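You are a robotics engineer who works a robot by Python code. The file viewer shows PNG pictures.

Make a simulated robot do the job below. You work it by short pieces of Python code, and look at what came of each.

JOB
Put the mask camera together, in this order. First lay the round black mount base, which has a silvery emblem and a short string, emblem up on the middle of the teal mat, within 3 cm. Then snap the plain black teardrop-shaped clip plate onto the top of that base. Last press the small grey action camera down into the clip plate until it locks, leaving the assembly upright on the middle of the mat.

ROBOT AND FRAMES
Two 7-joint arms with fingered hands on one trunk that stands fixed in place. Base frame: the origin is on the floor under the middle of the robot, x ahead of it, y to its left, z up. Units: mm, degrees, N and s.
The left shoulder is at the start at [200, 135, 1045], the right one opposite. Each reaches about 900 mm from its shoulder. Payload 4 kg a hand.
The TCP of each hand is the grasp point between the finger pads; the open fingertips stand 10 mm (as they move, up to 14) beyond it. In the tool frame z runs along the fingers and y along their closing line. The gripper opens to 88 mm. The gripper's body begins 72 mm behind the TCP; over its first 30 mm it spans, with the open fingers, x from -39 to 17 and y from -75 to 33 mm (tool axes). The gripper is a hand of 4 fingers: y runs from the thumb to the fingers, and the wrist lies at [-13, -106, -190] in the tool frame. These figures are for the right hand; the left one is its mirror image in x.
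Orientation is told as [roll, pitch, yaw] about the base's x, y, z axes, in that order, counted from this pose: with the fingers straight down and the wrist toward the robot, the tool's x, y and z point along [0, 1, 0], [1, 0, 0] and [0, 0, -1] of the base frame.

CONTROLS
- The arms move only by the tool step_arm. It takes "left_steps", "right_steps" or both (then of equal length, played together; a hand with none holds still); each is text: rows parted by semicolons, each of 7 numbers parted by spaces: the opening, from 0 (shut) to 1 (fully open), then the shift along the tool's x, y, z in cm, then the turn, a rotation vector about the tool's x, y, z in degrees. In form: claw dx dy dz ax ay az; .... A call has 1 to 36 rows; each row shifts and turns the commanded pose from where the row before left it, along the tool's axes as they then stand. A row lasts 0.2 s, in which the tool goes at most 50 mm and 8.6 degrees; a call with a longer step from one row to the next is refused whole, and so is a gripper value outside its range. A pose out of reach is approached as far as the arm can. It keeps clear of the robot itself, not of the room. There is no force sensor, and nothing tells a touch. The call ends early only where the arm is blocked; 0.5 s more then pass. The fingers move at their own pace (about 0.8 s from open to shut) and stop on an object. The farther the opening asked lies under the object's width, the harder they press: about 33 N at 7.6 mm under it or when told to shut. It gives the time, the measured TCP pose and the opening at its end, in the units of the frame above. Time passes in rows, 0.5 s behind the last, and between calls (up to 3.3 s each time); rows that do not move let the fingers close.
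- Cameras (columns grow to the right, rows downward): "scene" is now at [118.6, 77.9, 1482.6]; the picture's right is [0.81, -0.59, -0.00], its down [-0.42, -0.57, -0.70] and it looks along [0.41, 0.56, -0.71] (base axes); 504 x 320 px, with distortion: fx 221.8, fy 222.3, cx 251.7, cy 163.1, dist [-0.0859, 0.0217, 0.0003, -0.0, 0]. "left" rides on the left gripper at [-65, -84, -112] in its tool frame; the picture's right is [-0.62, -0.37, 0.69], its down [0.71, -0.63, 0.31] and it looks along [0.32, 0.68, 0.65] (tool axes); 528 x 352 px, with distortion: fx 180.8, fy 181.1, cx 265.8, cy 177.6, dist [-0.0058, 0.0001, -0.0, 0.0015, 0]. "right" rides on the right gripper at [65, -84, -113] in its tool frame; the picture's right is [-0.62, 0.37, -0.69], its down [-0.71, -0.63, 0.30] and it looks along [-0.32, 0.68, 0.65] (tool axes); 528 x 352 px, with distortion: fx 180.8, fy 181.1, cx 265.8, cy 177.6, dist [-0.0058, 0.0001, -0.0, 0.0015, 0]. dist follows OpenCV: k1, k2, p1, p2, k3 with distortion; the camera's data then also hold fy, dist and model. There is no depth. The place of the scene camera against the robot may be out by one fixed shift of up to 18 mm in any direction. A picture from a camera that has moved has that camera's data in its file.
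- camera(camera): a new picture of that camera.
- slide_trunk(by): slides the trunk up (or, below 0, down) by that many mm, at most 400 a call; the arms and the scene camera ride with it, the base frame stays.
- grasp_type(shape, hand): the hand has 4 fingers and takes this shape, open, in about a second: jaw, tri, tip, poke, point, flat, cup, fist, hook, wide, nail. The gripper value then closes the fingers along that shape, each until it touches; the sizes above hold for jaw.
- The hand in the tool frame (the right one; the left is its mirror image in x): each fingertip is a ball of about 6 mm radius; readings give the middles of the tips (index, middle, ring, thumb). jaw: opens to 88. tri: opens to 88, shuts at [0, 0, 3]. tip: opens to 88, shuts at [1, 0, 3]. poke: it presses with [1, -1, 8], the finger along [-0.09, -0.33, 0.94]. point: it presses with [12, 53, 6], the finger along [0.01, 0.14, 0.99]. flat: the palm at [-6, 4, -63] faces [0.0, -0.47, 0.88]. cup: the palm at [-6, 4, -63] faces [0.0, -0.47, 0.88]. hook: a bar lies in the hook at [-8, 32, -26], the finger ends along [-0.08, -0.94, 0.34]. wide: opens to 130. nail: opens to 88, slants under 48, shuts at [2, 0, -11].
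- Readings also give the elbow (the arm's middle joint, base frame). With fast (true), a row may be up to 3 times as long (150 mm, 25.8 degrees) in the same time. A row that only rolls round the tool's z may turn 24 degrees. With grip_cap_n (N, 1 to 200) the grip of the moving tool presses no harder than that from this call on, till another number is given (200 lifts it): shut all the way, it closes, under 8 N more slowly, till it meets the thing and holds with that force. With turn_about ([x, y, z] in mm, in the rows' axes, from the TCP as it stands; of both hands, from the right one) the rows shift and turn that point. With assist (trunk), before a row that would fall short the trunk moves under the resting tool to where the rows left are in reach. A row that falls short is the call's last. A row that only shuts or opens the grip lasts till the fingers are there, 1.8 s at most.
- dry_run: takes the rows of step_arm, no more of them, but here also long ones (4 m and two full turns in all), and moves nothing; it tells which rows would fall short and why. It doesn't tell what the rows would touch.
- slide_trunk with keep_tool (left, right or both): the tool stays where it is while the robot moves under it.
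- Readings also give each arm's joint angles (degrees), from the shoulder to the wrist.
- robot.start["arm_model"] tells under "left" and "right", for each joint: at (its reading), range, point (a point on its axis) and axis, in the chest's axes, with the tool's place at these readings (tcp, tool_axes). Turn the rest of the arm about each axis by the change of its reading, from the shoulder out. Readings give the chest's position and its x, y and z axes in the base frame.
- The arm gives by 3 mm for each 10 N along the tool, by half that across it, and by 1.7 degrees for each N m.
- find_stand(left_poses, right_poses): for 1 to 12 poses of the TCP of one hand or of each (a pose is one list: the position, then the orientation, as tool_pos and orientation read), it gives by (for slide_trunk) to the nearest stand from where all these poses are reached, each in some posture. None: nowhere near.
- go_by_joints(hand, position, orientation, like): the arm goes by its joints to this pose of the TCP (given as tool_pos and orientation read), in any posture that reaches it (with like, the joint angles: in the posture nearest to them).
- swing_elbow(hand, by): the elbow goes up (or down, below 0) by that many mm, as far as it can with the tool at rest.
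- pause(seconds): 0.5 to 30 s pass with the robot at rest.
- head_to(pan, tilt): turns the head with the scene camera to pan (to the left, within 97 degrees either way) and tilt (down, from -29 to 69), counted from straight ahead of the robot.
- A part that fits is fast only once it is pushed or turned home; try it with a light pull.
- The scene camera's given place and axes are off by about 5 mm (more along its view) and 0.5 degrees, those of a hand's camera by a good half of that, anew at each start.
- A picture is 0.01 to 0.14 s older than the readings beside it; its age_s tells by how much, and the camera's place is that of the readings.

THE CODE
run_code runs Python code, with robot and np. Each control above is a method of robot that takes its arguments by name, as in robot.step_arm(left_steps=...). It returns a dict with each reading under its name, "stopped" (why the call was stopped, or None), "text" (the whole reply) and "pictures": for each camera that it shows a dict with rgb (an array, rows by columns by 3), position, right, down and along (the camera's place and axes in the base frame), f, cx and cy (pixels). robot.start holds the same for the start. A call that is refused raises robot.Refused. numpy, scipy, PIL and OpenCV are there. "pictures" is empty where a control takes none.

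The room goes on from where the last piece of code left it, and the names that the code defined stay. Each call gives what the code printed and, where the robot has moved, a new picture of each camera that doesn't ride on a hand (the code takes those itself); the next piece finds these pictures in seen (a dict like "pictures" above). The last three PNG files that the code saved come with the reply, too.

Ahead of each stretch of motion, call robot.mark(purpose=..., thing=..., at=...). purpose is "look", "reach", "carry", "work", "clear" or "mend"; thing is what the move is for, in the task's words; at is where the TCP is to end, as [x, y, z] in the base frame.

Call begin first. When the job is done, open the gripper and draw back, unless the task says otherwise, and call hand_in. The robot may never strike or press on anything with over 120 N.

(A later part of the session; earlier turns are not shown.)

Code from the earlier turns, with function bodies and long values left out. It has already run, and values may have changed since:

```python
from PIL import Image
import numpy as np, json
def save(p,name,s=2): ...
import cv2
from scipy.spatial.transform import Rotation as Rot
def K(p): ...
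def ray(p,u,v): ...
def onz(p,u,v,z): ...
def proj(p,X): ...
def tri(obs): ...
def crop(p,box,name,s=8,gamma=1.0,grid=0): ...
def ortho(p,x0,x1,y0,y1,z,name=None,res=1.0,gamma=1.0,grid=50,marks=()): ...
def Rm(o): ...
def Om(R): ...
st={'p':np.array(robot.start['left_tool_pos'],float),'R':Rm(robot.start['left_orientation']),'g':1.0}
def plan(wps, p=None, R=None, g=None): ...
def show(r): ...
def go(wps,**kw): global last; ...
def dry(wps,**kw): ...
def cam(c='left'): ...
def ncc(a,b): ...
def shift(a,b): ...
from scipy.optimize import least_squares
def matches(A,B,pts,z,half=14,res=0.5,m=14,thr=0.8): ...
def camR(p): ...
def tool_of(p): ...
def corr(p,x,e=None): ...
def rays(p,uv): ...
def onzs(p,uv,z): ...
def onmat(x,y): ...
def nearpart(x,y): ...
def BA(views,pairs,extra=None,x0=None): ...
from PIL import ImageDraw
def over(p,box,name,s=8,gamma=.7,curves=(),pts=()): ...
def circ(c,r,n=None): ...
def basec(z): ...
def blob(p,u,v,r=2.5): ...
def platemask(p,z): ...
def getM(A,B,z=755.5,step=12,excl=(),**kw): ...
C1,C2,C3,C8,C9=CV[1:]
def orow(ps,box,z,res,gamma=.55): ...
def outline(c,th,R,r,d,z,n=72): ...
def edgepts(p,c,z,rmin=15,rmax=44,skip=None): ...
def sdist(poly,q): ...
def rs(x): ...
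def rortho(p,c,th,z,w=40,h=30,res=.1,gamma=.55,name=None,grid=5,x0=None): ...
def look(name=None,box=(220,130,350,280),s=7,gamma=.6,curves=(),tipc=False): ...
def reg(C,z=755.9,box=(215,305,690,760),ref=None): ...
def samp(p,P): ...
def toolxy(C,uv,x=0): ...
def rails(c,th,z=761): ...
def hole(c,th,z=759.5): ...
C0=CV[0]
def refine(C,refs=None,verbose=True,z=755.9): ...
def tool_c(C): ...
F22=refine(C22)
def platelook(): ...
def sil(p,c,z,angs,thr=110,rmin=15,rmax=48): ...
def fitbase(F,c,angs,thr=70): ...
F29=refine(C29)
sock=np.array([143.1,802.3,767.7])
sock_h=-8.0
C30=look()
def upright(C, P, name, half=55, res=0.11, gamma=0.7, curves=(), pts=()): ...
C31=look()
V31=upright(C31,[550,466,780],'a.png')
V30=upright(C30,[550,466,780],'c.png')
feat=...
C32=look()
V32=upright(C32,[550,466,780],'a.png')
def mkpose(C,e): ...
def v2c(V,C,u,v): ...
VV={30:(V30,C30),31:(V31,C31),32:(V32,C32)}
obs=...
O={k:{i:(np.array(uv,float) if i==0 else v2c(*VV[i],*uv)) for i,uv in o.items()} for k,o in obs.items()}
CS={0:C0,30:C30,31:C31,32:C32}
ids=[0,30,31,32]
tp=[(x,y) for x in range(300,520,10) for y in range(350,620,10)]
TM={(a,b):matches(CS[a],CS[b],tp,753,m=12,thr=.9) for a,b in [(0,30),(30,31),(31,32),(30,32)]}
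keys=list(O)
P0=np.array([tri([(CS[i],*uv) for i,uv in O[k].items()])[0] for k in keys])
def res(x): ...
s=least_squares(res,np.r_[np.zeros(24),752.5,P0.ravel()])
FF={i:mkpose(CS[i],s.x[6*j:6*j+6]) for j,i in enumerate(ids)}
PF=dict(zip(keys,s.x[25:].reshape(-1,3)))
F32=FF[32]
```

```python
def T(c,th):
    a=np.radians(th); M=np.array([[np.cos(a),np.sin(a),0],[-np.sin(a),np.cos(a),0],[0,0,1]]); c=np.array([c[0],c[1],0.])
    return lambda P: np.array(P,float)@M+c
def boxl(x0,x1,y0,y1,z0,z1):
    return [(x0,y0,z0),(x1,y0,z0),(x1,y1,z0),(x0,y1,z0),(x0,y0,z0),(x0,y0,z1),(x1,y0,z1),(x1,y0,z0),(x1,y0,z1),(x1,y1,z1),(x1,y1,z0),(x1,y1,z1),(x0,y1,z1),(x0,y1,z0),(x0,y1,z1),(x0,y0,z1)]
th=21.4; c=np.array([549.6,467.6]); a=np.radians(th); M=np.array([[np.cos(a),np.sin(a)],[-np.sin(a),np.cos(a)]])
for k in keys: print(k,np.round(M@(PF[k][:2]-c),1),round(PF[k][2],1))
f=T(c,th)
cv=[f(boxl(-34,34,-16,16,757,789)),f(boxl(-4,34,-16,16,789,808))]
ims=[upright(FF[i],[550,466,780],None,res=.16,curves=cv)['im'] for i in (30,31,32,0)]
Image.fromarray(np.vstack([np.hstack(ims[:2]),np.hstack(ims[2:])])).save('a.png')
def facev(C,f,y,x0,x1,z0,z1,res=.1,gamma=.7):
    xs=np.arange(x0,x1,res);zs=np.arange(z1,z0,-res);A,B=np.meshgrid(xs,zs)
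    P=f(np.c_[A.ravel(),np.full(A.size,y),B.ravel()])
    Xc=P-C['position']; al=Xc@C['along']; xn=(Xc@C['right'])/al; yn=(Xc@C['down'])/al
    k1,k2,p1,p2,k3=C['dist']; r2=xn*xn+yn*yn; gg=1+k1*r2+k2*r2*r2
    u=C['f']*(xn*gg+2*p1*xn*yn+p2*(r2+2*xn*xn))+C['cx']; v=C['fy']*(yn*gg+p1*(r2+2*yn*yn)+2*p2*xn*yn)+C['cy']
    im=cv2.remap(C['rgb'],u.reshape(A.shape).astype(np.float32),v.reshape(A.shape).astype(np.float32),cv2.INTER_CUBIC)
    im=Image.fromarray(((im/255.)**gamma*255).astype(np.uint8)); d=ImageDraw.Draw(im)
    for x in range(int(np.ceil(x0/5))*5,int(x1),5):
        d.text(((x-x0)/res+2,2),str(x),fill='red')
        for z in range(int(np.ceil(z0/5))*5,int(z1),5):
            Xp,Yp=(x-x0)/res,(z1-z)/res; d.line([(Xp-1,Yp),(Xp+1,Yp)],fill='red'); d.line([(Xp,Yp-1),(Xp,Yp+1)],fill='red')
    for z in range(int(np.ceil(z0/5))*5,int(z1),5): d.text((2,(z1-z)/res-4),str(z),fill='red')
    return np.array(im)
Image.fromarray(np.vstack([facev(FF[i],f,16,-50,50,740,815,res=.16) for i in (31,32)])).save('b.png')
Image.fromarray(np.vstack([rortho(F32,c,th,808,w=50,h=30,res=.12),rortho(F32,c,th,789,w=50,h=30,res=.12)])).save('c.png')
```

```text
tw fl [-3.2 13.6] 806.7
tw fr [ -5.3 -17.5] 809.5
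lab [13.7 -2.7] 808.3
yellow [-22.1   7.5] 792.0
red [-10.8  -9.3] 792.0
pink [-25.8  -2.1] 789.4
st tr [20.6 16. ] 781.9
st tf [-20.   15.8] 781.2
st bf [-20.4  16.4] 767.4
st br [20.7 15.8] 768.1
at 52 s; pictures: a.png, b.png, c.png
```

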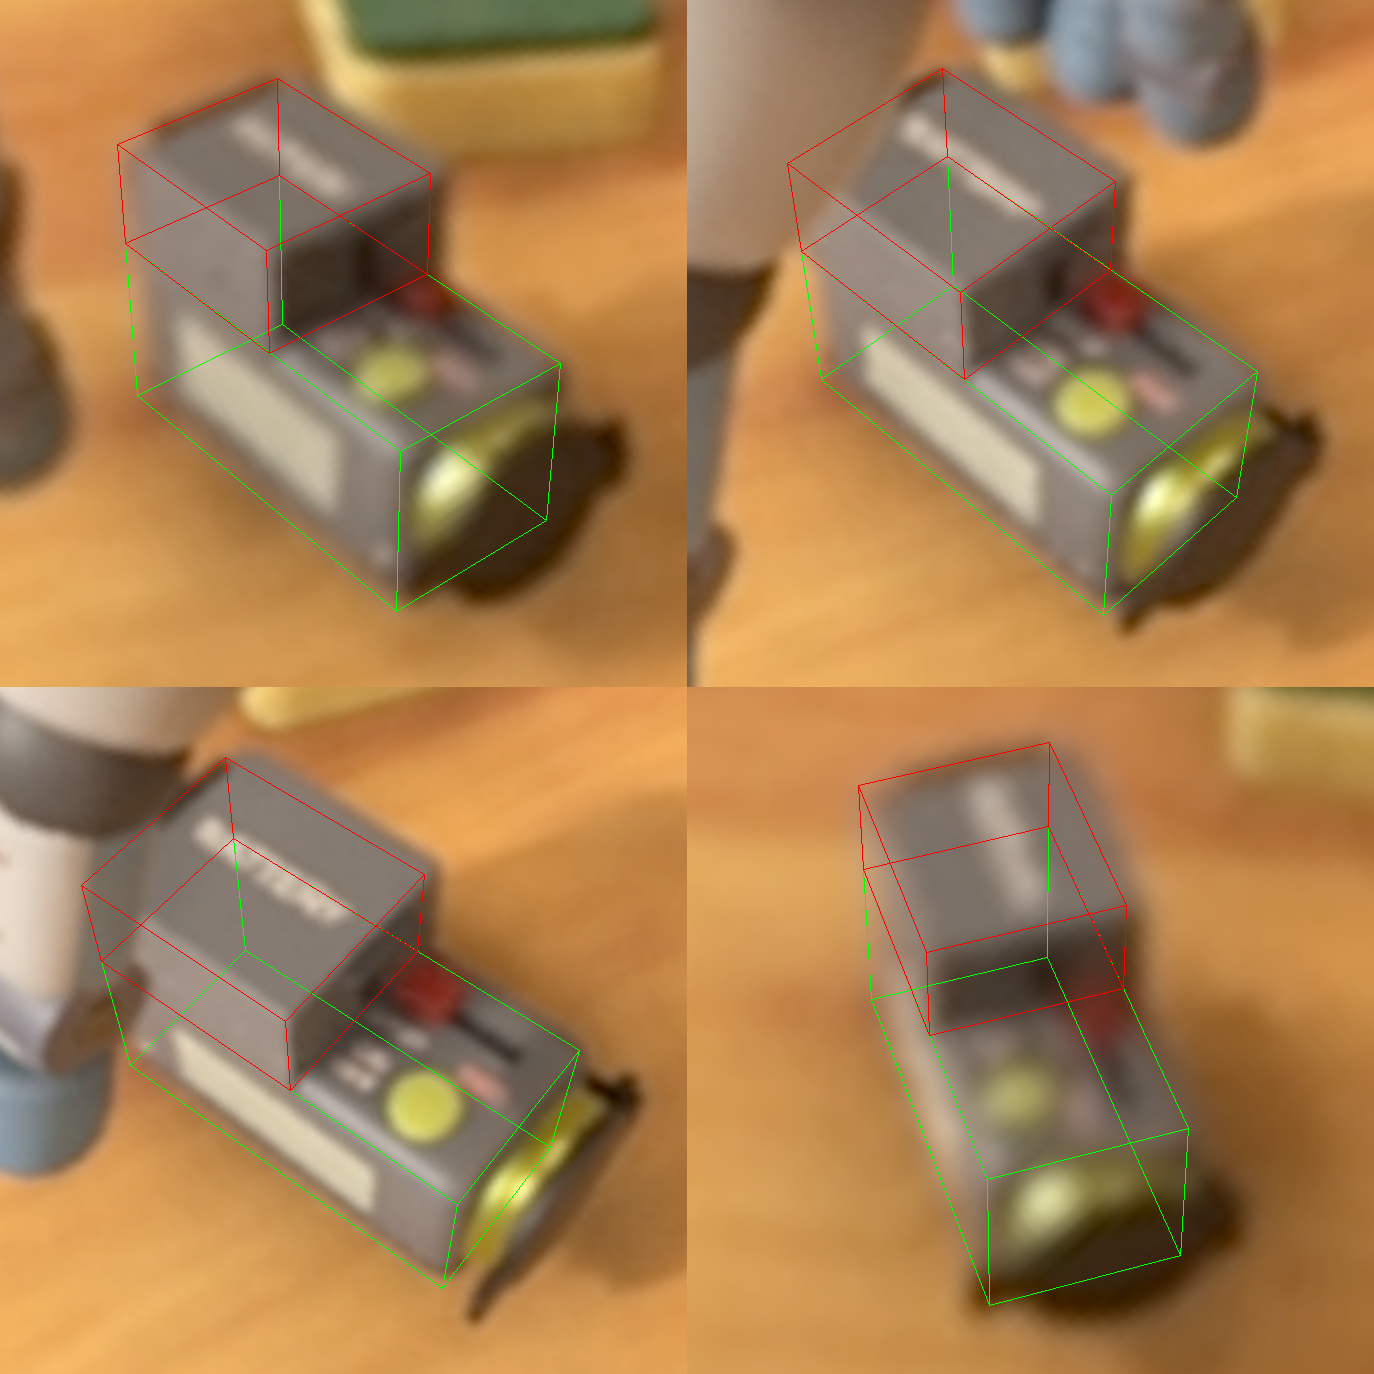

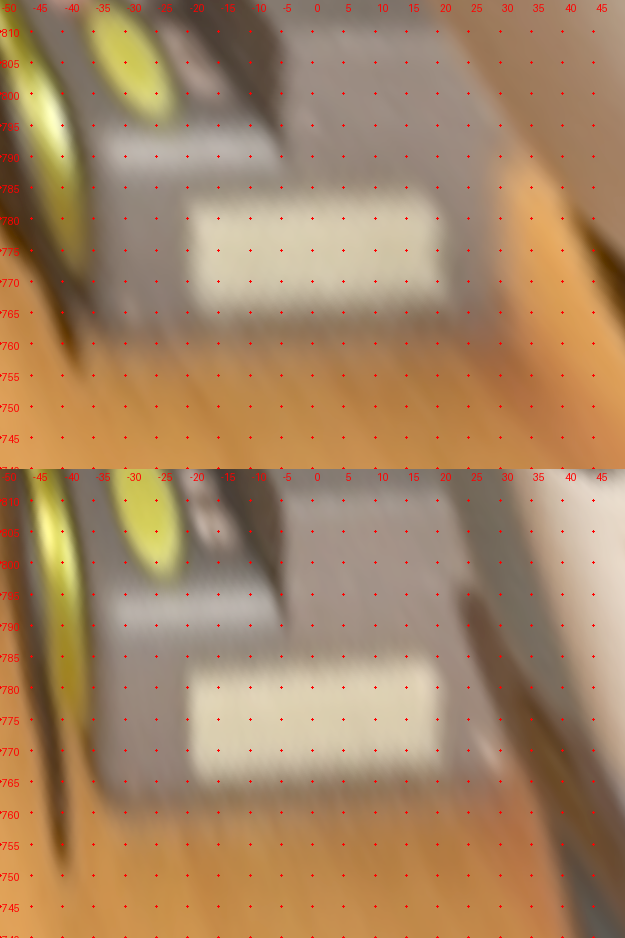

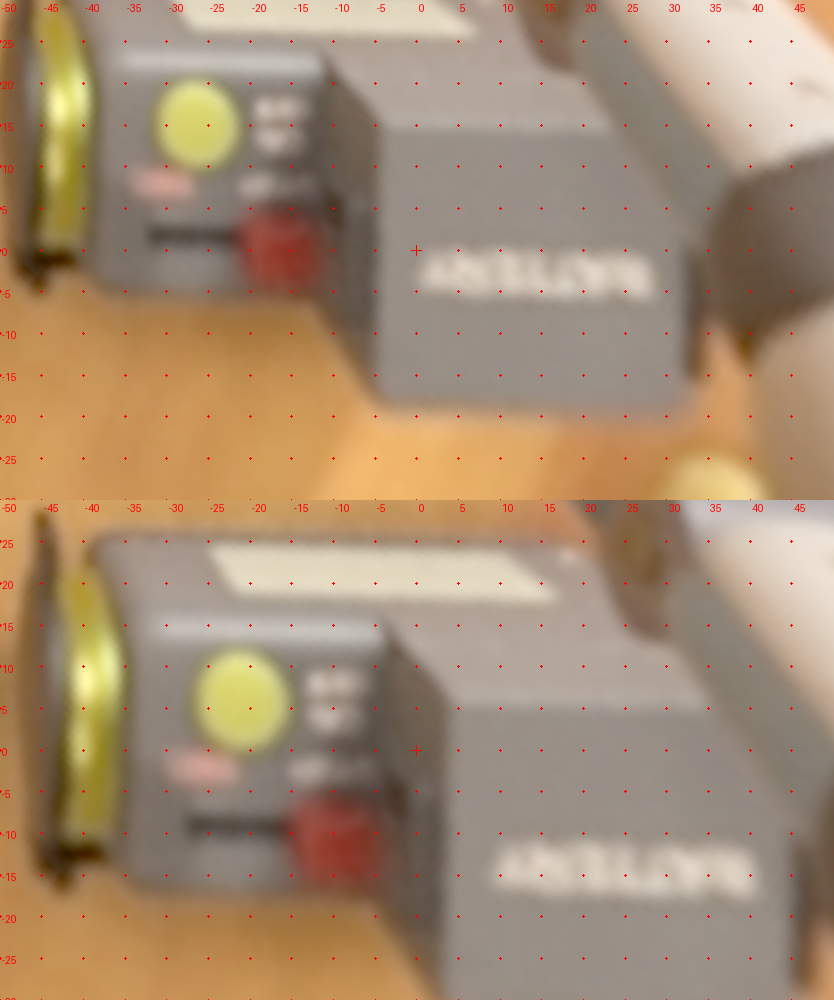

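```python
robot.mark(purpose='reach',thing='small grey action camera',at=[553,467,786])
r=go([([555.2,468.2,786.5],[0,0,-69.4],0.9,5,.6)])
C33=look()
def reftab(C,refs):
    P=[];U=[]
    for A in refs:
        for m in matches(A,C,[(x,y) for x in range(380,520,8) for y in range(350,620,8)],752.4,m=10,thr=.9): P.append([*m[2],752.4]);U.append(m[1])
    P=np.array(P);U=np.array(U)
    def res(e):
        d=(proj(mkpose(C,e),P)-U)/0.4; d=d/np.sqrt(1+(d**2).sum(1,keepdims=True)/3)*min(1,np.sqrt(40/len(P)))
        return np.r_[d.ravel(),e[:3]/1.0,e[3:]/0.1]
    s=least_squares(res,np.zeros(6)); q=mkpose(C,s.x); print('reftab',len(P),np.round(s.x,2),np.round(np.median(np.linalg.norm(proj(q,P)-U,axis=1)),2)); return q
F33=reftab(C33,[FF[31],FF[32]]); t,R=tool_c(F33); print(np.round(t,2),np.round(Om(R),2))
cc=np.array([548.7,465.2]); ch=20.6; f=T(cc,ch)
def camlines(f): return [f(boxl(-33.7,33.7,-16.7,16.7,757.5,789)),f(boxl(-2.8,33.7,-16.7,16.7,789,808))]
V33=upright(F33,[550,466,780],'a.png',curves=camlines(f))
Image.fromarray(np.vstack([rortho(F33,cc,ch,808,w=50,h=30,res=.12),rortho(F33,cc,ch,789,w=50,h=30,res=.12)])).save('c.png')
save(C33,'b.png')
```

```text
t 53.2 stop None pos [554.7, 469.2, 786.9] ori [0.1, -0.1, -69.2] w 81.7 | cmd [555.2 468.2 786.5] [  0.    0.  -69.4] g 0.90
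  tips [[-5.0, 45.8, 4.1], [8.3, 45.8, 3.4], [22.3, 46.0, 1.5], [0.5, -46.3, 1.6]] joints [52.1, 57.1, -1.8, 85.5, 36.1, 64.7, -146.4] elbow [395.2, 389.5, 1209.8] chest [201.7, 0.4, 1044.3]
tool [552.81 469.88 787.15] [ -0.13  -0.09 -69.29] err [-2.39  1.68  0.65]
reftab 154 [ 0.35 -1.2   0.3  -0.04 -0.04 -0.07] 0.17
[553.17 468.5  787.54] [ -0.11  -0.14 -69.36]
at 53 s; pictures: scene, a.png, c.png, b.png
```

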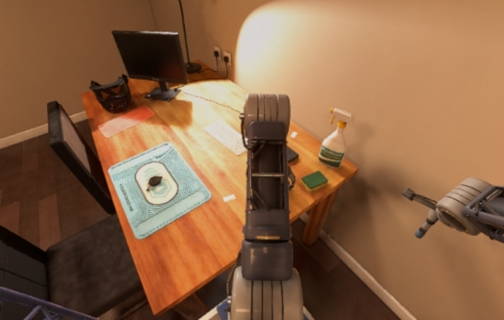

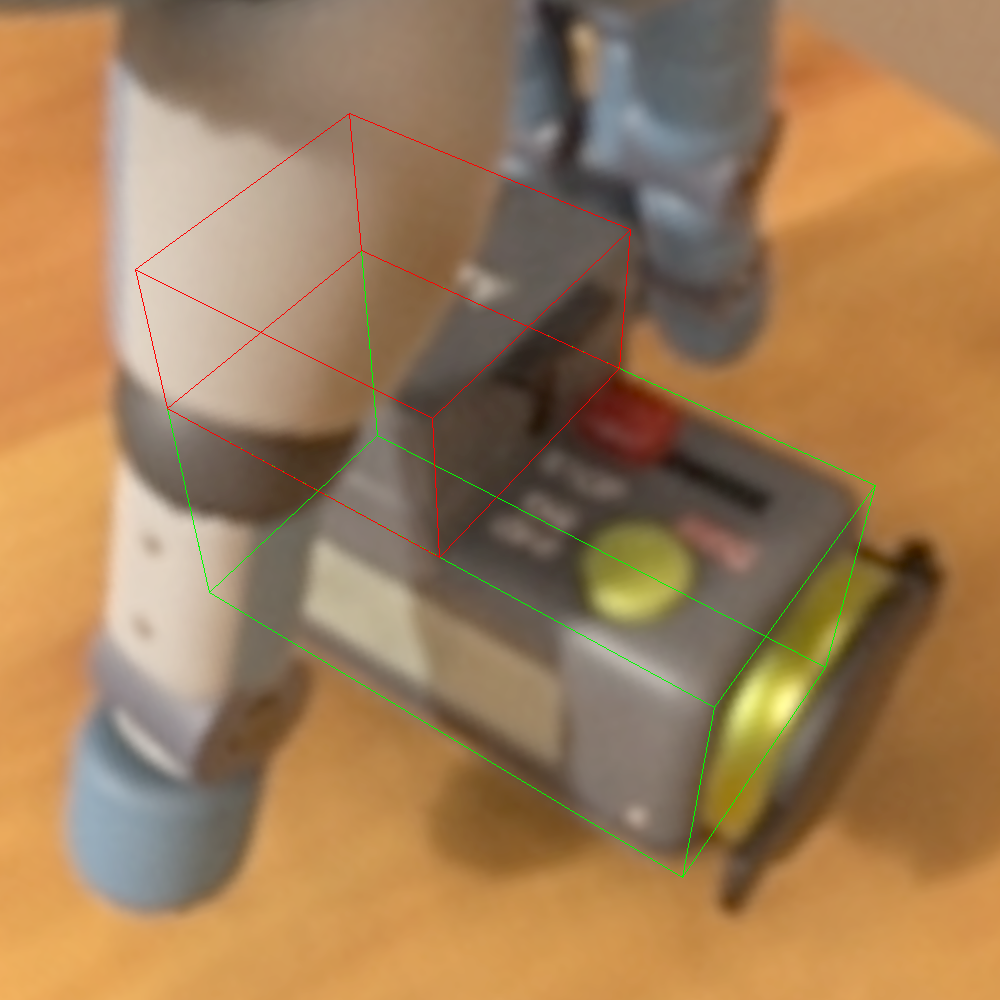

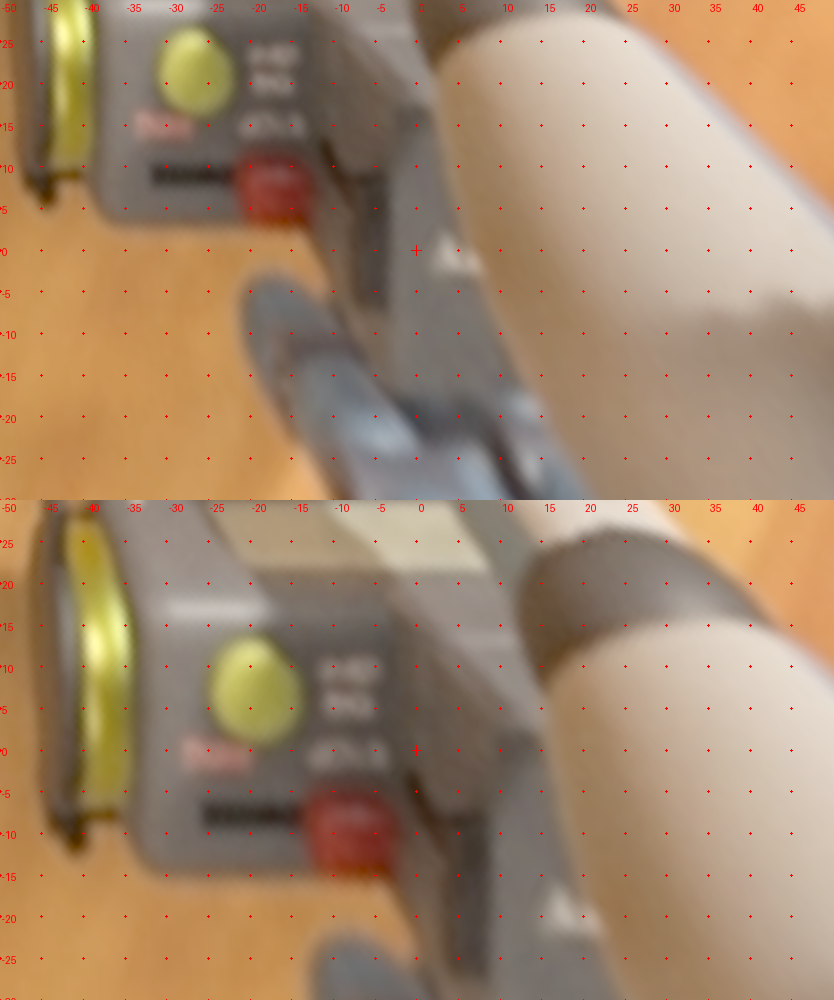

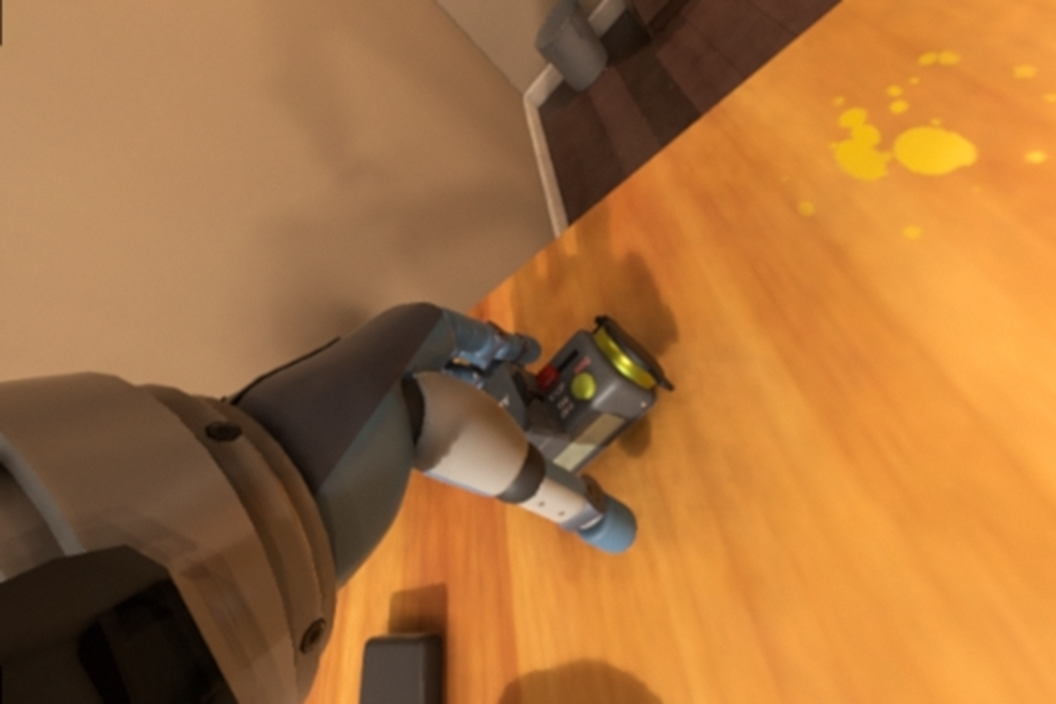

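```python
r=go([([555.7,466.7,786],None,0.75,2),(None,None,0.0,1),(None,None,0.0,4)],grip_cap_n=7)
C34=look(); F34=reftab(C34,[FF[31],FF[32],F33]); t,R=tool_c(F34); print(np.round(t,2),np.round(Om(R),2))
V34=upright(F34,[550,466,780],'a.png',curves=camlines(f))
```

```text
t 57.2 stop None pos [555.2, 466.6, 787.8] ori [0.1, -0.1, -69.2] w 28.7 | cmd [555.7 466.7 786. ] [  0.    0.  -69.4] g 0.00
  tips [[-4.7, 17.8, 3.4], [9.3, 17.9, 3.6], [23.6, 17.6, -0.1], [-1.3, -25.9, 3.1]] joints [52.0, 57.1, -1.7, 85.9, 36.2, 64.3, -146.4] elbow [400.1, 388.3, 1210.9] chest [201.7, 0.4, 1044.3]
tool [554.74 467.71 785.75] [ 1.000e-02 -6.000e-02 -6.918e+01] err [-0.96  1.01 -0.25]
reftab 242 [-0.81 -1.4   0.84 -0.03  0.01 -0.12] 0.19
[553.78 466.05 786.6 ] [-2.000e-02 -8.000e-02 -6.931e+01]
at 57 s; pictures: scene, a.png
```

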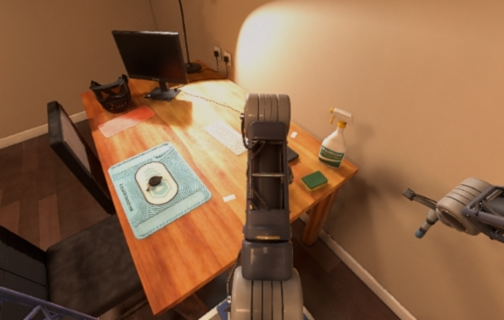

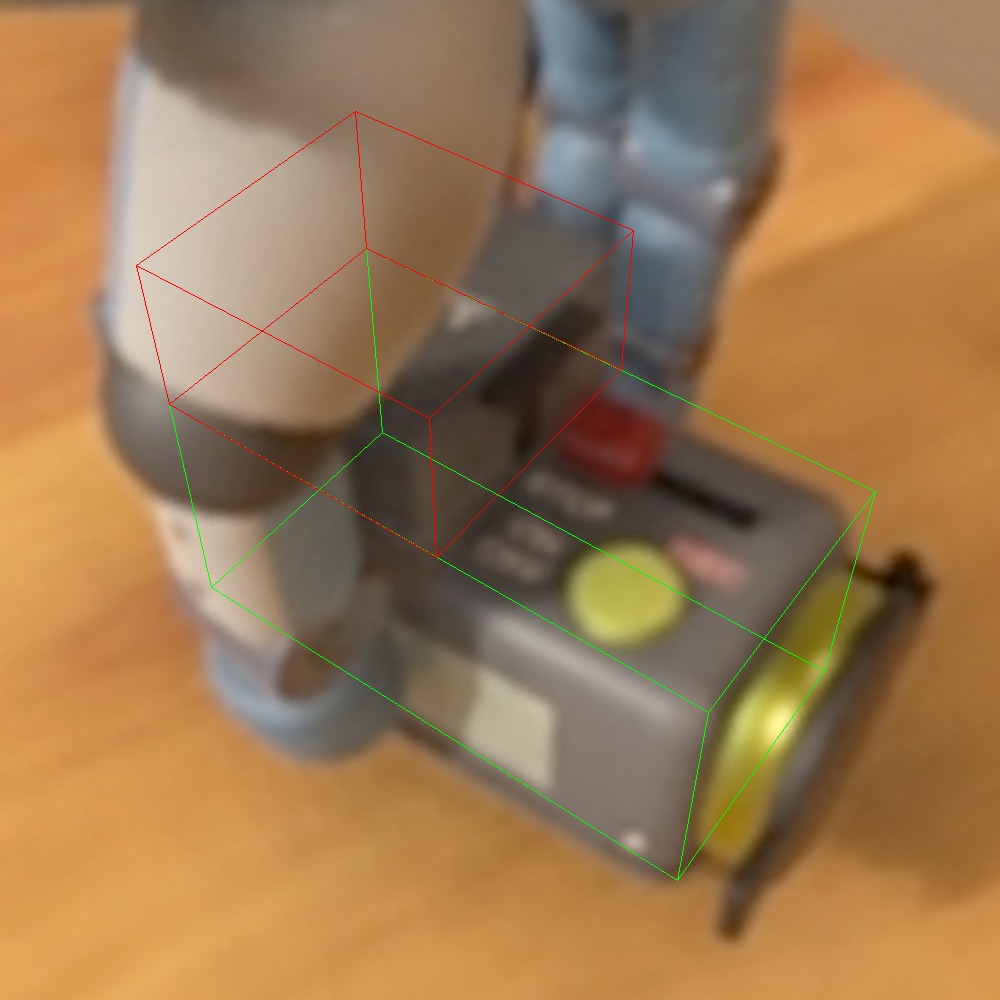

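```python
robot.mark(purpose='carry',thing='small grey action camera',at=[140,802,805])
r=go([(None,None,0.0,3),([555.7,466.7,800],None,0.0,2),([540,480,835],[0,0,-66],0.0,2)],grip_cap_n=28)
C35=look(); t,R=tool_of(C35)
V35=upright(C35,t+R@np.array([-3.5,0,6.5]),'a.png')
save(C35,'b.png')
```

```text
t 59.1 stop None pos [539.4, 478.5, 832.9] ori [0.0, -0.2, -65.9] w 21.8 | cmd [540. 480. 835.] [  0.   0. -66.] g 0.00
  tips [[-5.7, 17.4, 3.1], [9.3, 17.9, 3.6], [23.6, 17.6, -0.1], [-1.4, -25.0, 3.1]] joints [52.9, 51.2, -4.0, 88.1, 37.1, 67.8, -144.6] elbow [381.5, 377.6, 1243.0] chest [201.7, 0.5, 1044.4]
tool [537.78 479.25 832.52] [ -0.07  -0.1  -65.91] err [-2.22 -0.75 -2.48]
at 59 s; pictures: scene, a.png, b.png
```

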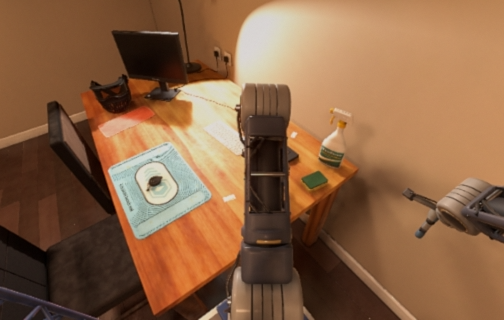

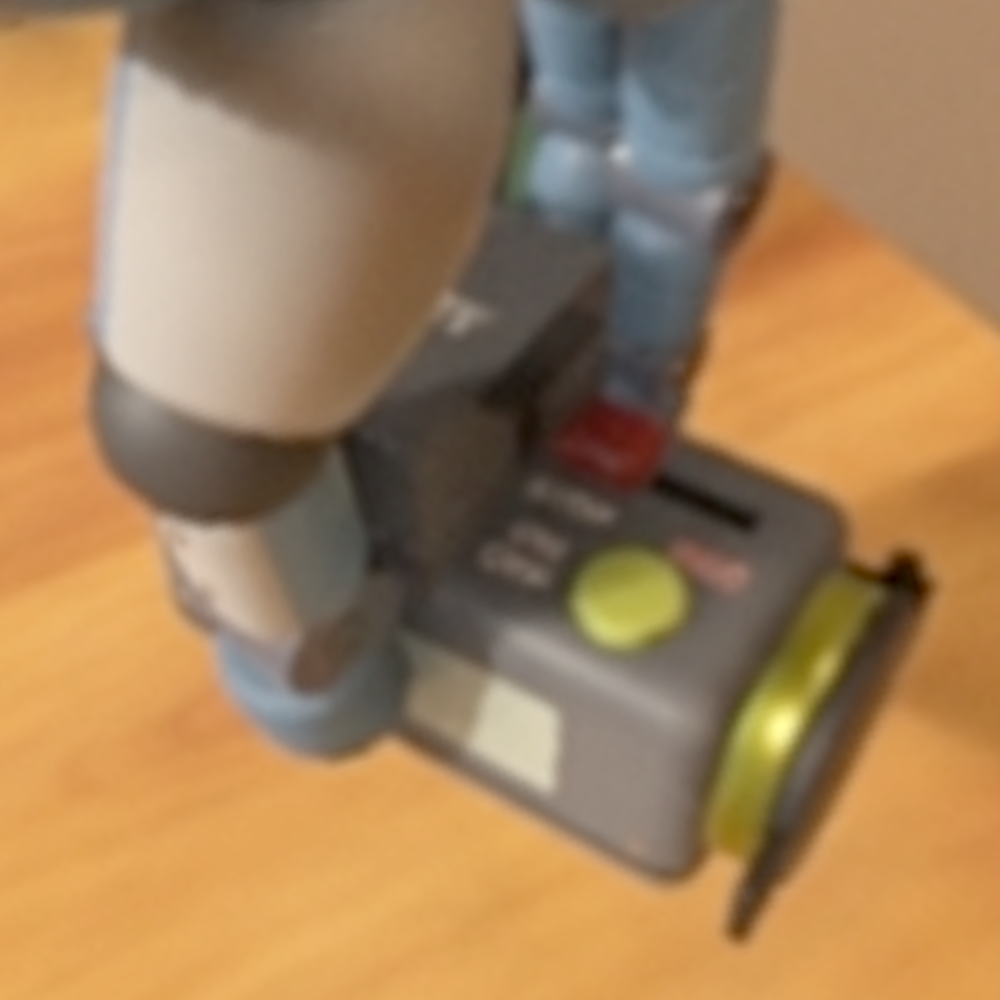

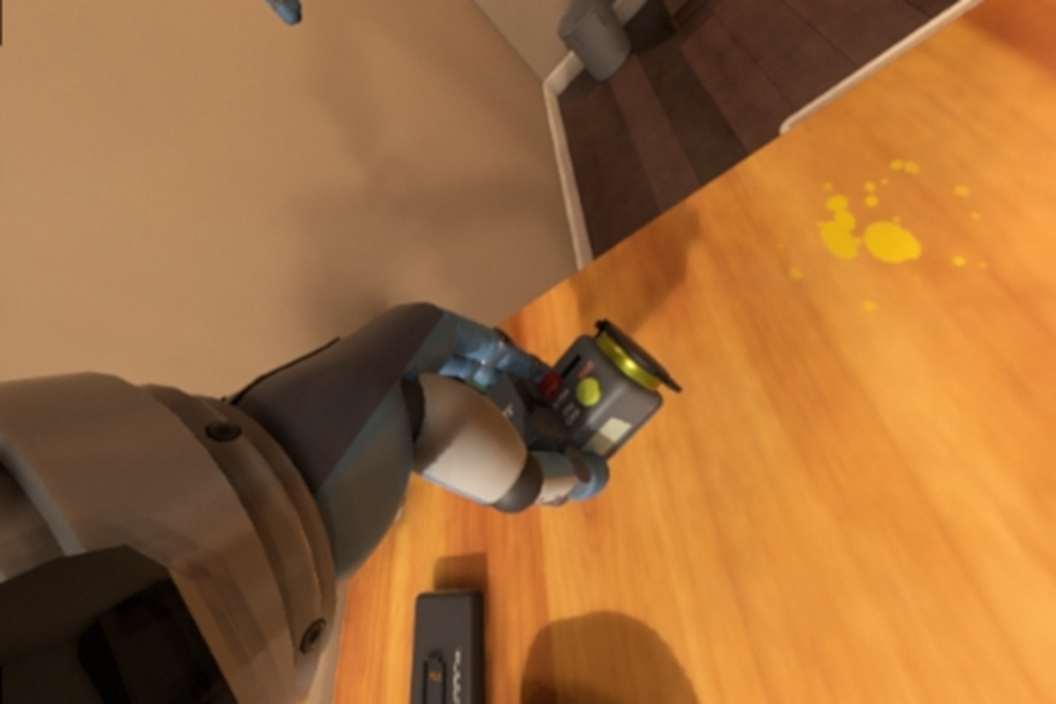

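```python
def lab(p):
    a=cv2.cvtColor(p['rgb'],cv2.COLOR_RGB2LAB).astype(np.float32); return a
def patchmatch(A,B,uvA,uvB,h=6,m=4,up=5,w=(0.5,1,1)):
    def get(p,uv,hh):
        g=np.arange(-hh*up,hh*up+1)/up; U,V=np.meshgrid(uv[0]+g,uv[1]+g)
        return cv2.remap(lab(p)*np.array(w,np.float32),U.astype(np.float32),V.astype(np.float32),cv2.INTER_CUBIC)
    a=get(A,uvA,h); b=get(B,uvB,h+m)
    rr=cv2.matchTemplate(b,a,cv2.TM_CCOEFF_NORMED); _,mx,_,(i,j)=cv2.minMaxLoc(rr)
    return np.array(uvB)+np.array([i,j])/up-m,mx
fb=T(cc,ch)
def onplane(F,uv,p0,n):
    d=ray(F,*uv); return F['position']+d*((np.array(p0)-F['position'])@n)/(d@n)
ey=fb([0,1,0])-fb([0,0,0]); ex=fb([1,0,0])-fb([0,0,0]); ez=np.array([0,0,1.])
FT={'yellow':((636,570),(fb([0,0,791]),ez),8),'rec':((718,540),(fb([0,0,789]),ez),5),'slot':((755,492),(fb([0,0,789]),ez),4),'red':((628,428),(fb([0,0,792]),ez),6),
'stop':((585,478),(fb([0,0,789]),ez),4),'onoff':((538,527),(fb([0,0,789]),ez),5),'st':((555,720),(fb([0,17,0]),ey),7),
'gl':((733,895),(fb([-42,0,0]),ex),6),'gr':((915,565),(fb([-42,0,0]),ex),6),'ringL':((730,820),(fb([-37,0,0]),ex),5),'ringR':((865,575),(fb([-37,0,0]),ex),4),'Y':((488,285),(fb([0,0,808]),ez),3),'corner':((670,835),(fb([0,16,0]),ey),5)}
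BP={};UV33={}
Rb0=np.stack([ex,ey,ez],1); ob0=np.array([*cc,752.4])
for k,(uv,(p0,n),h) in FT.items():
    UV33[k]=v2c(V33,F33,*uv); P=onplane(F33,UV33[k],p0,n); BP[k]=Rb0.T@(P-ob0)
print({k:np.round(v,1).tolist() for k,v in BP.items()})
t33,R33=tool_c(F33)
def inhand(C,guess=None,ref=None,verbose=True):
    t,R=tool_c(C)
    o0,Rh0=guess if guess else (R33.T@(ob0-t33)+[0,-4,-1],R33.T@Rb0)
    ks=[];U=[]
    for k in FT:
        g=proj(C,t+R@(o0+Rh0@BP[k]))[0]
        uv,mx=patchmatch(ref[0] if ref else F33,C,(ref[1] if ref else UV33)[k],g,h=FT[k][2],m=3)
        if mx>0.75: ks.append(k);U.append(uv)
    U=np.array(U); P=np.array([BP[k] for k in ks]); piv=np.array([0,0,26.])
    def pose(x):
        Rh=Rh0@Rot.from_rotvec(np.radians(x[3:])).as_matrix(); return o0+Rh0@piv+x[:3]-Rh@piv,Rh
    def res(x):
        o,Rh=pose(x); d=(proj(C,t+(o+P@Rh.T)@R.T)-U)/.25; d=d/np.sqrt(1+(d**2).sum(1,keepdims=True)/4)
        return np.r_[d.ravel(),x[:3]/[1.5,3,1],x[3:]/2]
    s=least_squares(res,np.zeros(6)); o,Rh=pose(s.x)
    if verbose:
        print('inhand',np.round(s.x,2),'sd',np.round(np.sqrt(np.diag(np.linalg.inv(s.jac.T@s.jac))),2))
        print('  resid',dict(zip(ks,np.round(np.linalg.norm(proj(C,t+(o+P@Rh.T)@R.T)-U,axis=1),2).tolist())))
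        print('  foot in tool',np.round(o,2),'axes',np.round(Rh.T,3).tolist())
    return o,Rh
for C in (F34,C35):
    o,Rh=inhand(C); t,R=tool_c(C); print('world',np.round(t+R@o,2),np.round(Rot.from_matrix(R@Rh).as_euler('xyz',degrees=True),2))
```

```text
{'yellow': [-20.2, 8.5, 38.6], 'rec': [-24.1, -0.9, 36.6], 'slot': [-24.0, -8.8, 36.6], 'red': [-9.9, -6.6, 39.6], 'stop': [-8.7, -0.5, 36.6], 'onoff': [-8.5, 7.9, 36.6], 'st': [-17.1, 17.0, 20.9], 'gl': [-42.0, 25.4, 24.1], 'gr': [-42.0, -6.4, 39.6], 'ringL': [-37.0, 15.6, 18.7], 'ringR': [-37.0, -9.3, 31.8], 'Y': [3.9, -1.2, 55.6], 'corner': [-31.2, 16.0, 10.4]}
inhand [-0.29 -1.58  0.58  0.29  1.34  1.83] sd [0.15 0.32 0.42 0.58 0.57 0.42]
  resid {'yellow': 0.46, 'rec': 0.08, 'slot': 0.3, 'stop': 0.2, 'onoff': 0.19, 'gl': 0.13, 'gr': 0.27, 'ringL': 0.21, 'ringR': 0.14, 'Y': 0.36, 'corner': 0.04}
  foot in tool [-6.18 -4.28 34.72] axes [[0.999, -0.031, 0.021], [-0.031, -0.999, -0.008], [0.022, 0.007, -1.0]]
world [546.49 467.83 751.87] [ 0.37  1.25 22.49]
inhand [-0.49 -0.79  0.65 -0.15  0.6   2.84] sd [0.22 0.38 0.43 0.81 0.83 0.47]
  resid {'yellow': 0.45, 'rec': 0.45, 'slot': 0.07, 'stop': 0.24, 'onoff': 0.11, 'gl': 0.11, 'gr': 0.96, 'ringR': 0.21, 'Y': 0.11, 'corner': 1.33}
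  foot in tool [-6.03 -3.29 34.8 ] axes [[0.999, -0.049, 0.008], [-0.049, -0.999, 0.0], [0.008, -0.001, -1.0]]
world [530.91 479.71 797.72] [-0.1   0.56 26.89]
at 59 s; pictures: none, as the robot has not moved
```

```python
def inhand(C,guess=None,ref=None,verbose=True,sd=(1.5,3,1,2,2,2)):
    t,R=tool_c(C)
    o0,Rh0=guess if guess else (R33.T@(ob0-t33)+[0,-4,-1],R33.T@Rb0)
    ks=[];U=[]
    for k in FT:
        g=proj(C,t+R@(o0+Rh0@BP[k]))[0]
        uv,mx=patchmatch(ref[0] if ref else F33,C,(ref[1] if ref else UV33)[k],g,h=FT[k][2],m=3)
        if mx>0.75: ks.append(k);U.append(uv)
    U=np.array(U); P=np.array([BP[k] for k in ks]); piv=np.array([0,0,26.])
    def pose(x):
        Rh=Rh0@Rot.from_rotvec(np.radians(x[3:])).as_matrix(); return o0+Rh0@piv+x[:3]-Rh@piv,Rh
    def res(x):
        o,Rh=pose(x); d=(proj(C,t+(o+P@Rh.T)@R.T)-U)/.25; d=d/np.sqrt(1+(d**2).sum(1,keepdims=True)/4)
        return np.r_[d.ravel(),x/np.array(sd)]
    s=least_squares(res,np.zeros(6)); o,Rh=pose(s.x)
    if verbose:
        print('inhand',np.round(s.x,2),'cost',round(s.cost,1),'sd',np.round(np.sqrt(np.diag(np.linalg.inv(s.jac.T@s.jac))),2))
        print('  resid',dict(zip(ks,np.round(np.linalg.norm(proj(C,t+(o+P@Rh.T)@R.T)-U,axis=1),2).tolist())))
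        print('  foot in tool',np.round(o,2),'axes',np.round(Rh.T,3).tolist())
    return o,Rh
t34,R34=tool_c(F34)
g=(R34.T@(ob0+3*ey-t34),R34.T@Rb0)
o34,Rh34=inhand(F34,g,sd=(3,3,.3,.2,.2,3)); print('world',np.round(t34+R34@o34,2),np.round(Rot.from_matrix(R34@Rh34).as_euler('xyz',degrees=True),2))
UV34={k:proj(F34,t34+R34@(o34+Rh34@BP[k]))[0] for k in FT}
o35,Rh35=inhand(C35,(o34,Rh34),ref=(F34,UV34),sd=(.7,1,.5,1,1,1))
for k in FT: uv,mx=patchmatch(F34,C35,UV34[k],UV34[k],h=FT[k][2],m=2,up=10); print(k,np.round(uv-UV34[k],2),round(mx,2),end='; ')
fw=lambda t,R,o,Rh:(lambda P:t+(o+(np.array(P,float)-[0,0,752.4])@Rh.T)@R.T)
t,R=tool_c(C35); 
Image.fromarray(np.hstack([upright(F33,ob0+[0,0,28],None,res=.16,curves=camlines(fb))['im'],upright(C35,t+R@(o35+Rh35@[0,0,28]),None,res=.16,curves=camlines(fw(t,R,o35,Rh35)))['im']])).save('a.png')
```

```text
inhand [-0.45 -0.33  0.07  0.01  0.06  2.63] cost 4.9 sd [0.11 0.22 0.24 0.19 0.19 0.28]
  resid {'yellow': 0.64, 'rec': 0.09, 'slot': 0.22, 'stop': 0.07, 'onoff': 0.18, 'gl': 0.27, 'gr': 0.53, 'ringL': 0.23, 'ringR': 0.05, 'Y': 0.3, 'corner': 0.15}
  foot in tool [-5.51 -4.38 34.26] axes [[0.999, -0.044, 0.001], [-0.044, -0.999, -0.002], [0.001, 0.001, -1.0]]
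world [547.08 468.15 752.33] [1.000e-02 6.000e-02 2.323e+01]
inhand [-0.34  0.84  0.16 -0.03 -0.38  0.65] cost 9.4 sd [0.18 0.28 0.33 0.61 0.59 0.38]
  resid {'yellow': 0.25, 'rec': 0.27, 'slot': 0.14, 'red': 0.19, 'stop': 0.22, 'onoff': 0.16, 'st': 0.11, 'gl': 0.12, 'gr': 0.6, 'ringL': 3.12, 'ringR': 0.38, 'Y': 0.6, 'corner': 1.01}
  foot in tool [-5.67 -3.54 34.42] axes [[0.998, -0.056, -0.006], [-0.056, -0.998, -0.001], [-0.006, 0.001, -1.0]]
yellow [ 0.2 -1.2] 0.98; rec [ 0.  -1.3] 0.98; slot [-0.1 -0.8] 0.96; red [-0.1 -1.2] 0.94; stop [-0.1 -1.2] 0.96; onoff [ 0.1 -1.3] 0.96; st [-0.1 -1.3] 0.99; gl [-0.4 -1.9] 0.96; gr [-0.6 -0.5] 0.98; ringL [-2. -2.] 0.69; ringR [-0.3 -0.6] 0.98; Y [ 0.  -0.6] 0.93; corner [-1.1 -0.9] 0.88;
at 59 s; pictures: a.png
```

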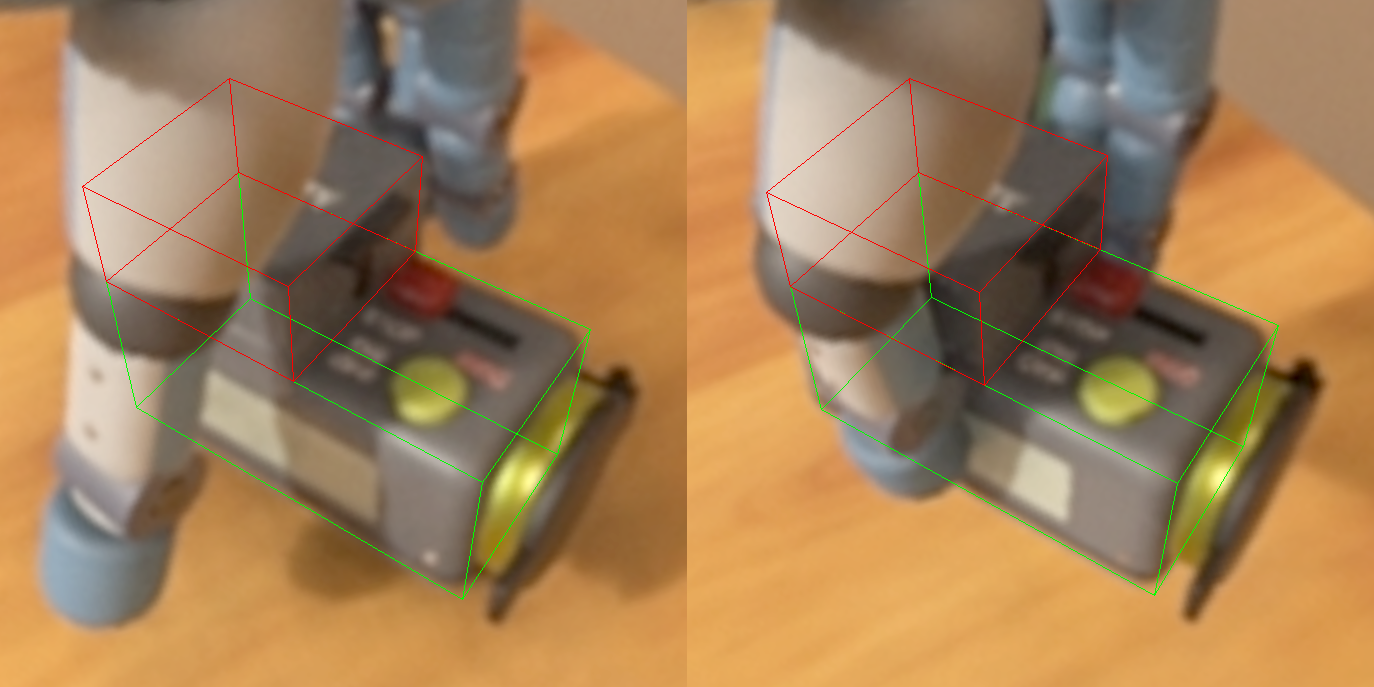

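```python
wp=[([350,635,850],[0,0,3],0,9),([152,796,838],[0,0,74],0,9),([140.1,806.1,816],[0,0,78.8],0,3,.5)]
dry(wp)
robot.mark(purpose='carry',thing='small grey action camera',at=[138,807,803])
r=go(wp)
def camlook(ih=True):
    global o35,Rh35
    C=look(); F=refine(C,refs=[C2,C8,F29,F22]); t,R=tool_c(F); print('tool',np.round(t,2),np.round(Om(R),2),'err',np.round(t-st['p'],2))
    o,Rh=inhand(F,(o35,Rh35),ref=(C35,UV35),sd=(.7,.7,.7,1,1,1)) if ih else (o35,Rh35)
    print('foot',np.round(t+R@o,2),np.round(Rot.from_matrix(R@Rh).as_euler('xyz',degrees=True),2),'rel socket',np.round(Rot.from_euler('z',-sock_h,degrees=True).apply(t+R@o-sock),2))
    upright(F,[sock[0]+8,sock[1],782],'a.png',gamma=.55,curves=[outline(sock,sock_h,23.8,8.5,26.5,767.7),circ([*sock[:2],756.5],25)]+rails(sock,sock_h,770))
    return F
t,R=tool_c(C35); UV35={k:proj(C35,t+R@(o35+Rh35@BP[k]))[0] for k in FT}
F36=camlook(); save(F36,'b.png')
```

```text
every row is in reach
left fingertips at the last pose, as now bent (base frame): [[147.0, 822.0, 813.0], [133.0, 824.0, 814.0], [119.0, 827.0, 817.0], [135.0, 781.0, 814.0]]
t 63.7 stop None pos [139.4, 808.0, 816.0] ori [-0.2, 0.0, 78.8] w 21.8 | cmd [140.1 806.1 816. ] [ 0.   0.  78.8] g 0.00
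  tips [[-5.7, 17.4, 3.1], [9.3, 17.9, 3.6], [23.6, 17.6, -0.1], [0.3, -24.2, 2.6]] joints [85.0, 60.8, -25.3, 76.7, 81.9, 29.3, -81.8] elbow [212.5, 464.6, 1192.9] chest [201.0, 1.0, 1045.2]
tool [139.16 809.35 817.23] [-2.100e-01 -1.000e-02  7.876e+01] err [-0.94  3.25  1.23]
refine n 158 corr [ 0.3  -0.2  -0.41 -0.01 -0.04 -0.03] med err 0.17
tool [139.59 809.16 816.78] [-2.600e-01 -1.000e-02  7.874e+01] err [-0.51  3.06  0.78]
inhand [ 0.3  -0.33 -0.17  0.14 -0.07 -0.37] cost 2.8 sd [0.22 0.36 0.47 0.8  0.69 0.61]
  resid {'yellow': 1.91, 'rec': 0.14, 'slot': 0.1, 'onoff': 0.03, 'st': 0.06, 'gr': 0.22}
  foot in tool [-5.34 -3.94 34.25] axes [[0.999, -0.049, -0.007], [-0.049, -0.999, -0.003], [-0.007, 0.004, -1.0]]
foot [144.21 804.23 782.55] [ 2.0000e-01 -1.5000e-01  1.7156e+02] rel socket [ 0.83  2.07 14.85]
at 64 s; pictures: scene, a.png, b.png
```

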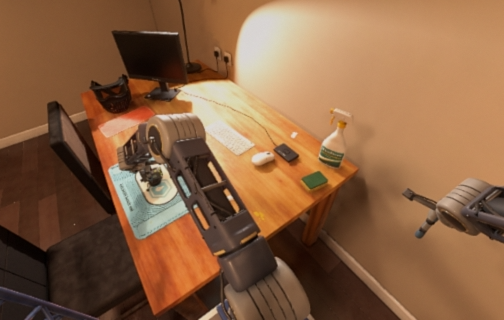

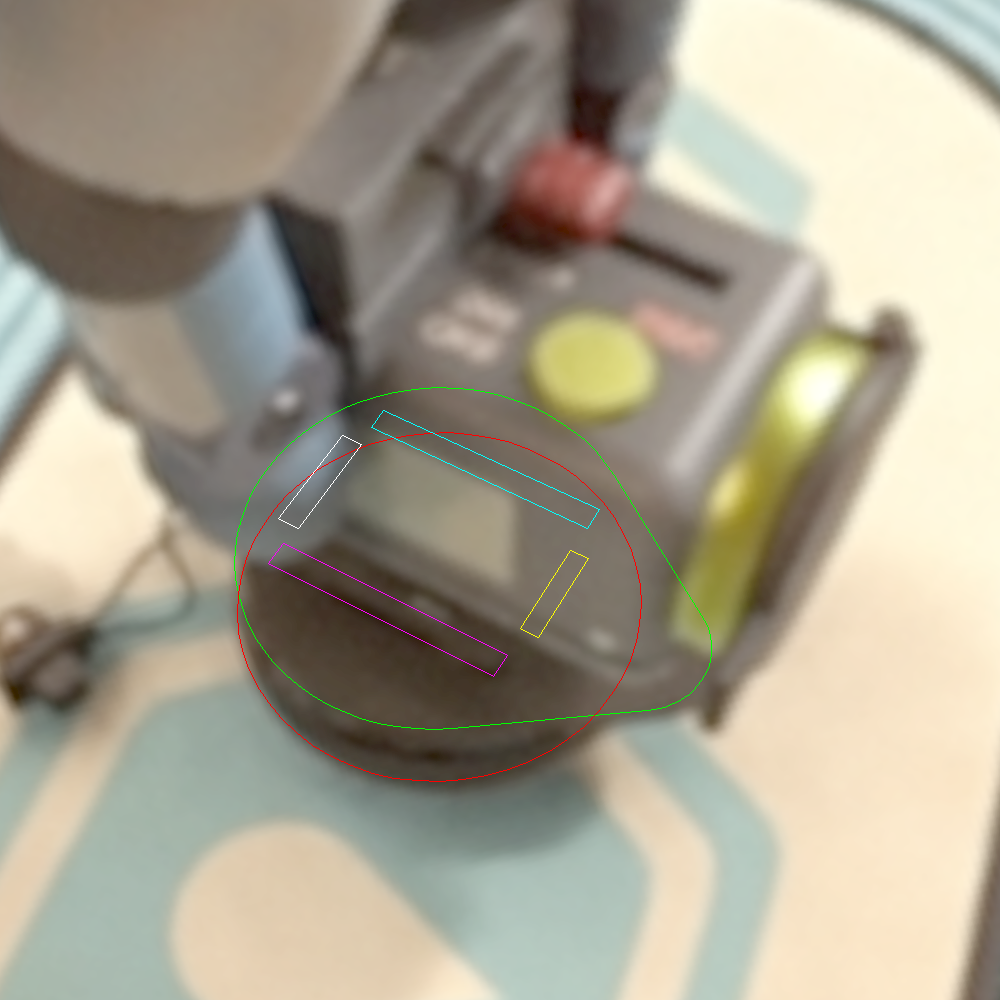

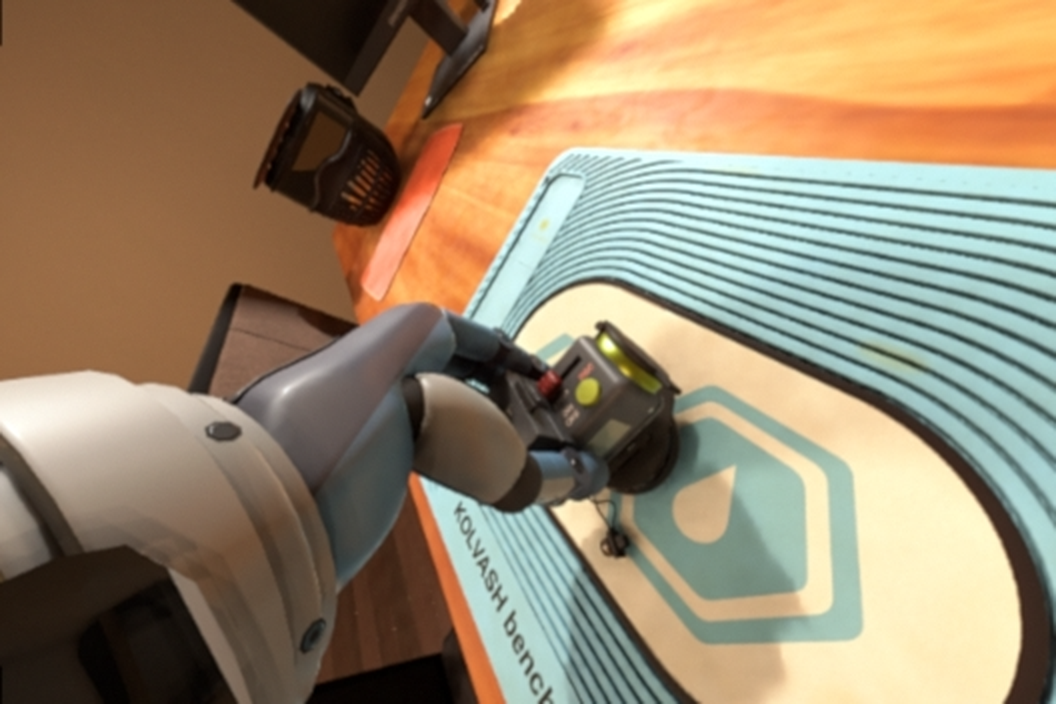

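```python
r=go([([139.1,804.2,806.8],[0.1,0,79.1],0,3,.6)])
F37=camlook()
```

```text
t 64.6 stop None pos [136.8, 802.8, 806.5] ori [-0.1, 0.0, 79.3] w 21.8 | cmd [139.1 804.2 806.8] [ 0.1  0.  79.1] g 0.00
  tips [[-5.7, 17.4, 3.1], [9.3, 17.9, 3.6], [23.6, 17.6, -0.1], [0.3, -24.2, 2.6]] joints [84.9, 61.2, -25.5, 77.7, 84.4, 28.9, -84.0] elbow [214.4, 466.9, 1187.4] chest [201.5, -0.2, 1043.1]
tool [137.49 805.74 807.23] [-2.800e-01  7.000e-02  7.917e+01] err [-1.61  1.54  0.43]
refine n 175 corr [-0.49 -0.31  0.1   0.02 -0.01  0.04] med err 0.17
tool [136.94 805.43 807.36] [-2.900e-01  5.000e-02  7.921e+01] err [-2.16  1.23  0.56]
inhand [ 0.39 -0.07 -0.11 -0.1  -0.2  -0.44] cost 5.4 sd [0.23 0.34 0.46 0.81 0.7  0.63]
  resid {'yellow': 1.82, 'rec': 0.27, 'slot': 0.38, 'onoff': 0.13, 'st': 0.06, 'gl': 0.84, 'gr': 0.24}
  foot in tool [-5.19 -3.57 34.31] axes [[0.999, -0.048, -0.009], [-0.048, -0.999, 0.001], [-0.01, -0.0, -1.0]]
foot [141.53 800.89 773.09] [ 3.0000e-02 -2.6000e-01  1.7196e+02] rel socket [-1.36 -1.62  5.39]
at 65 s; pictures: scene, a.png
```

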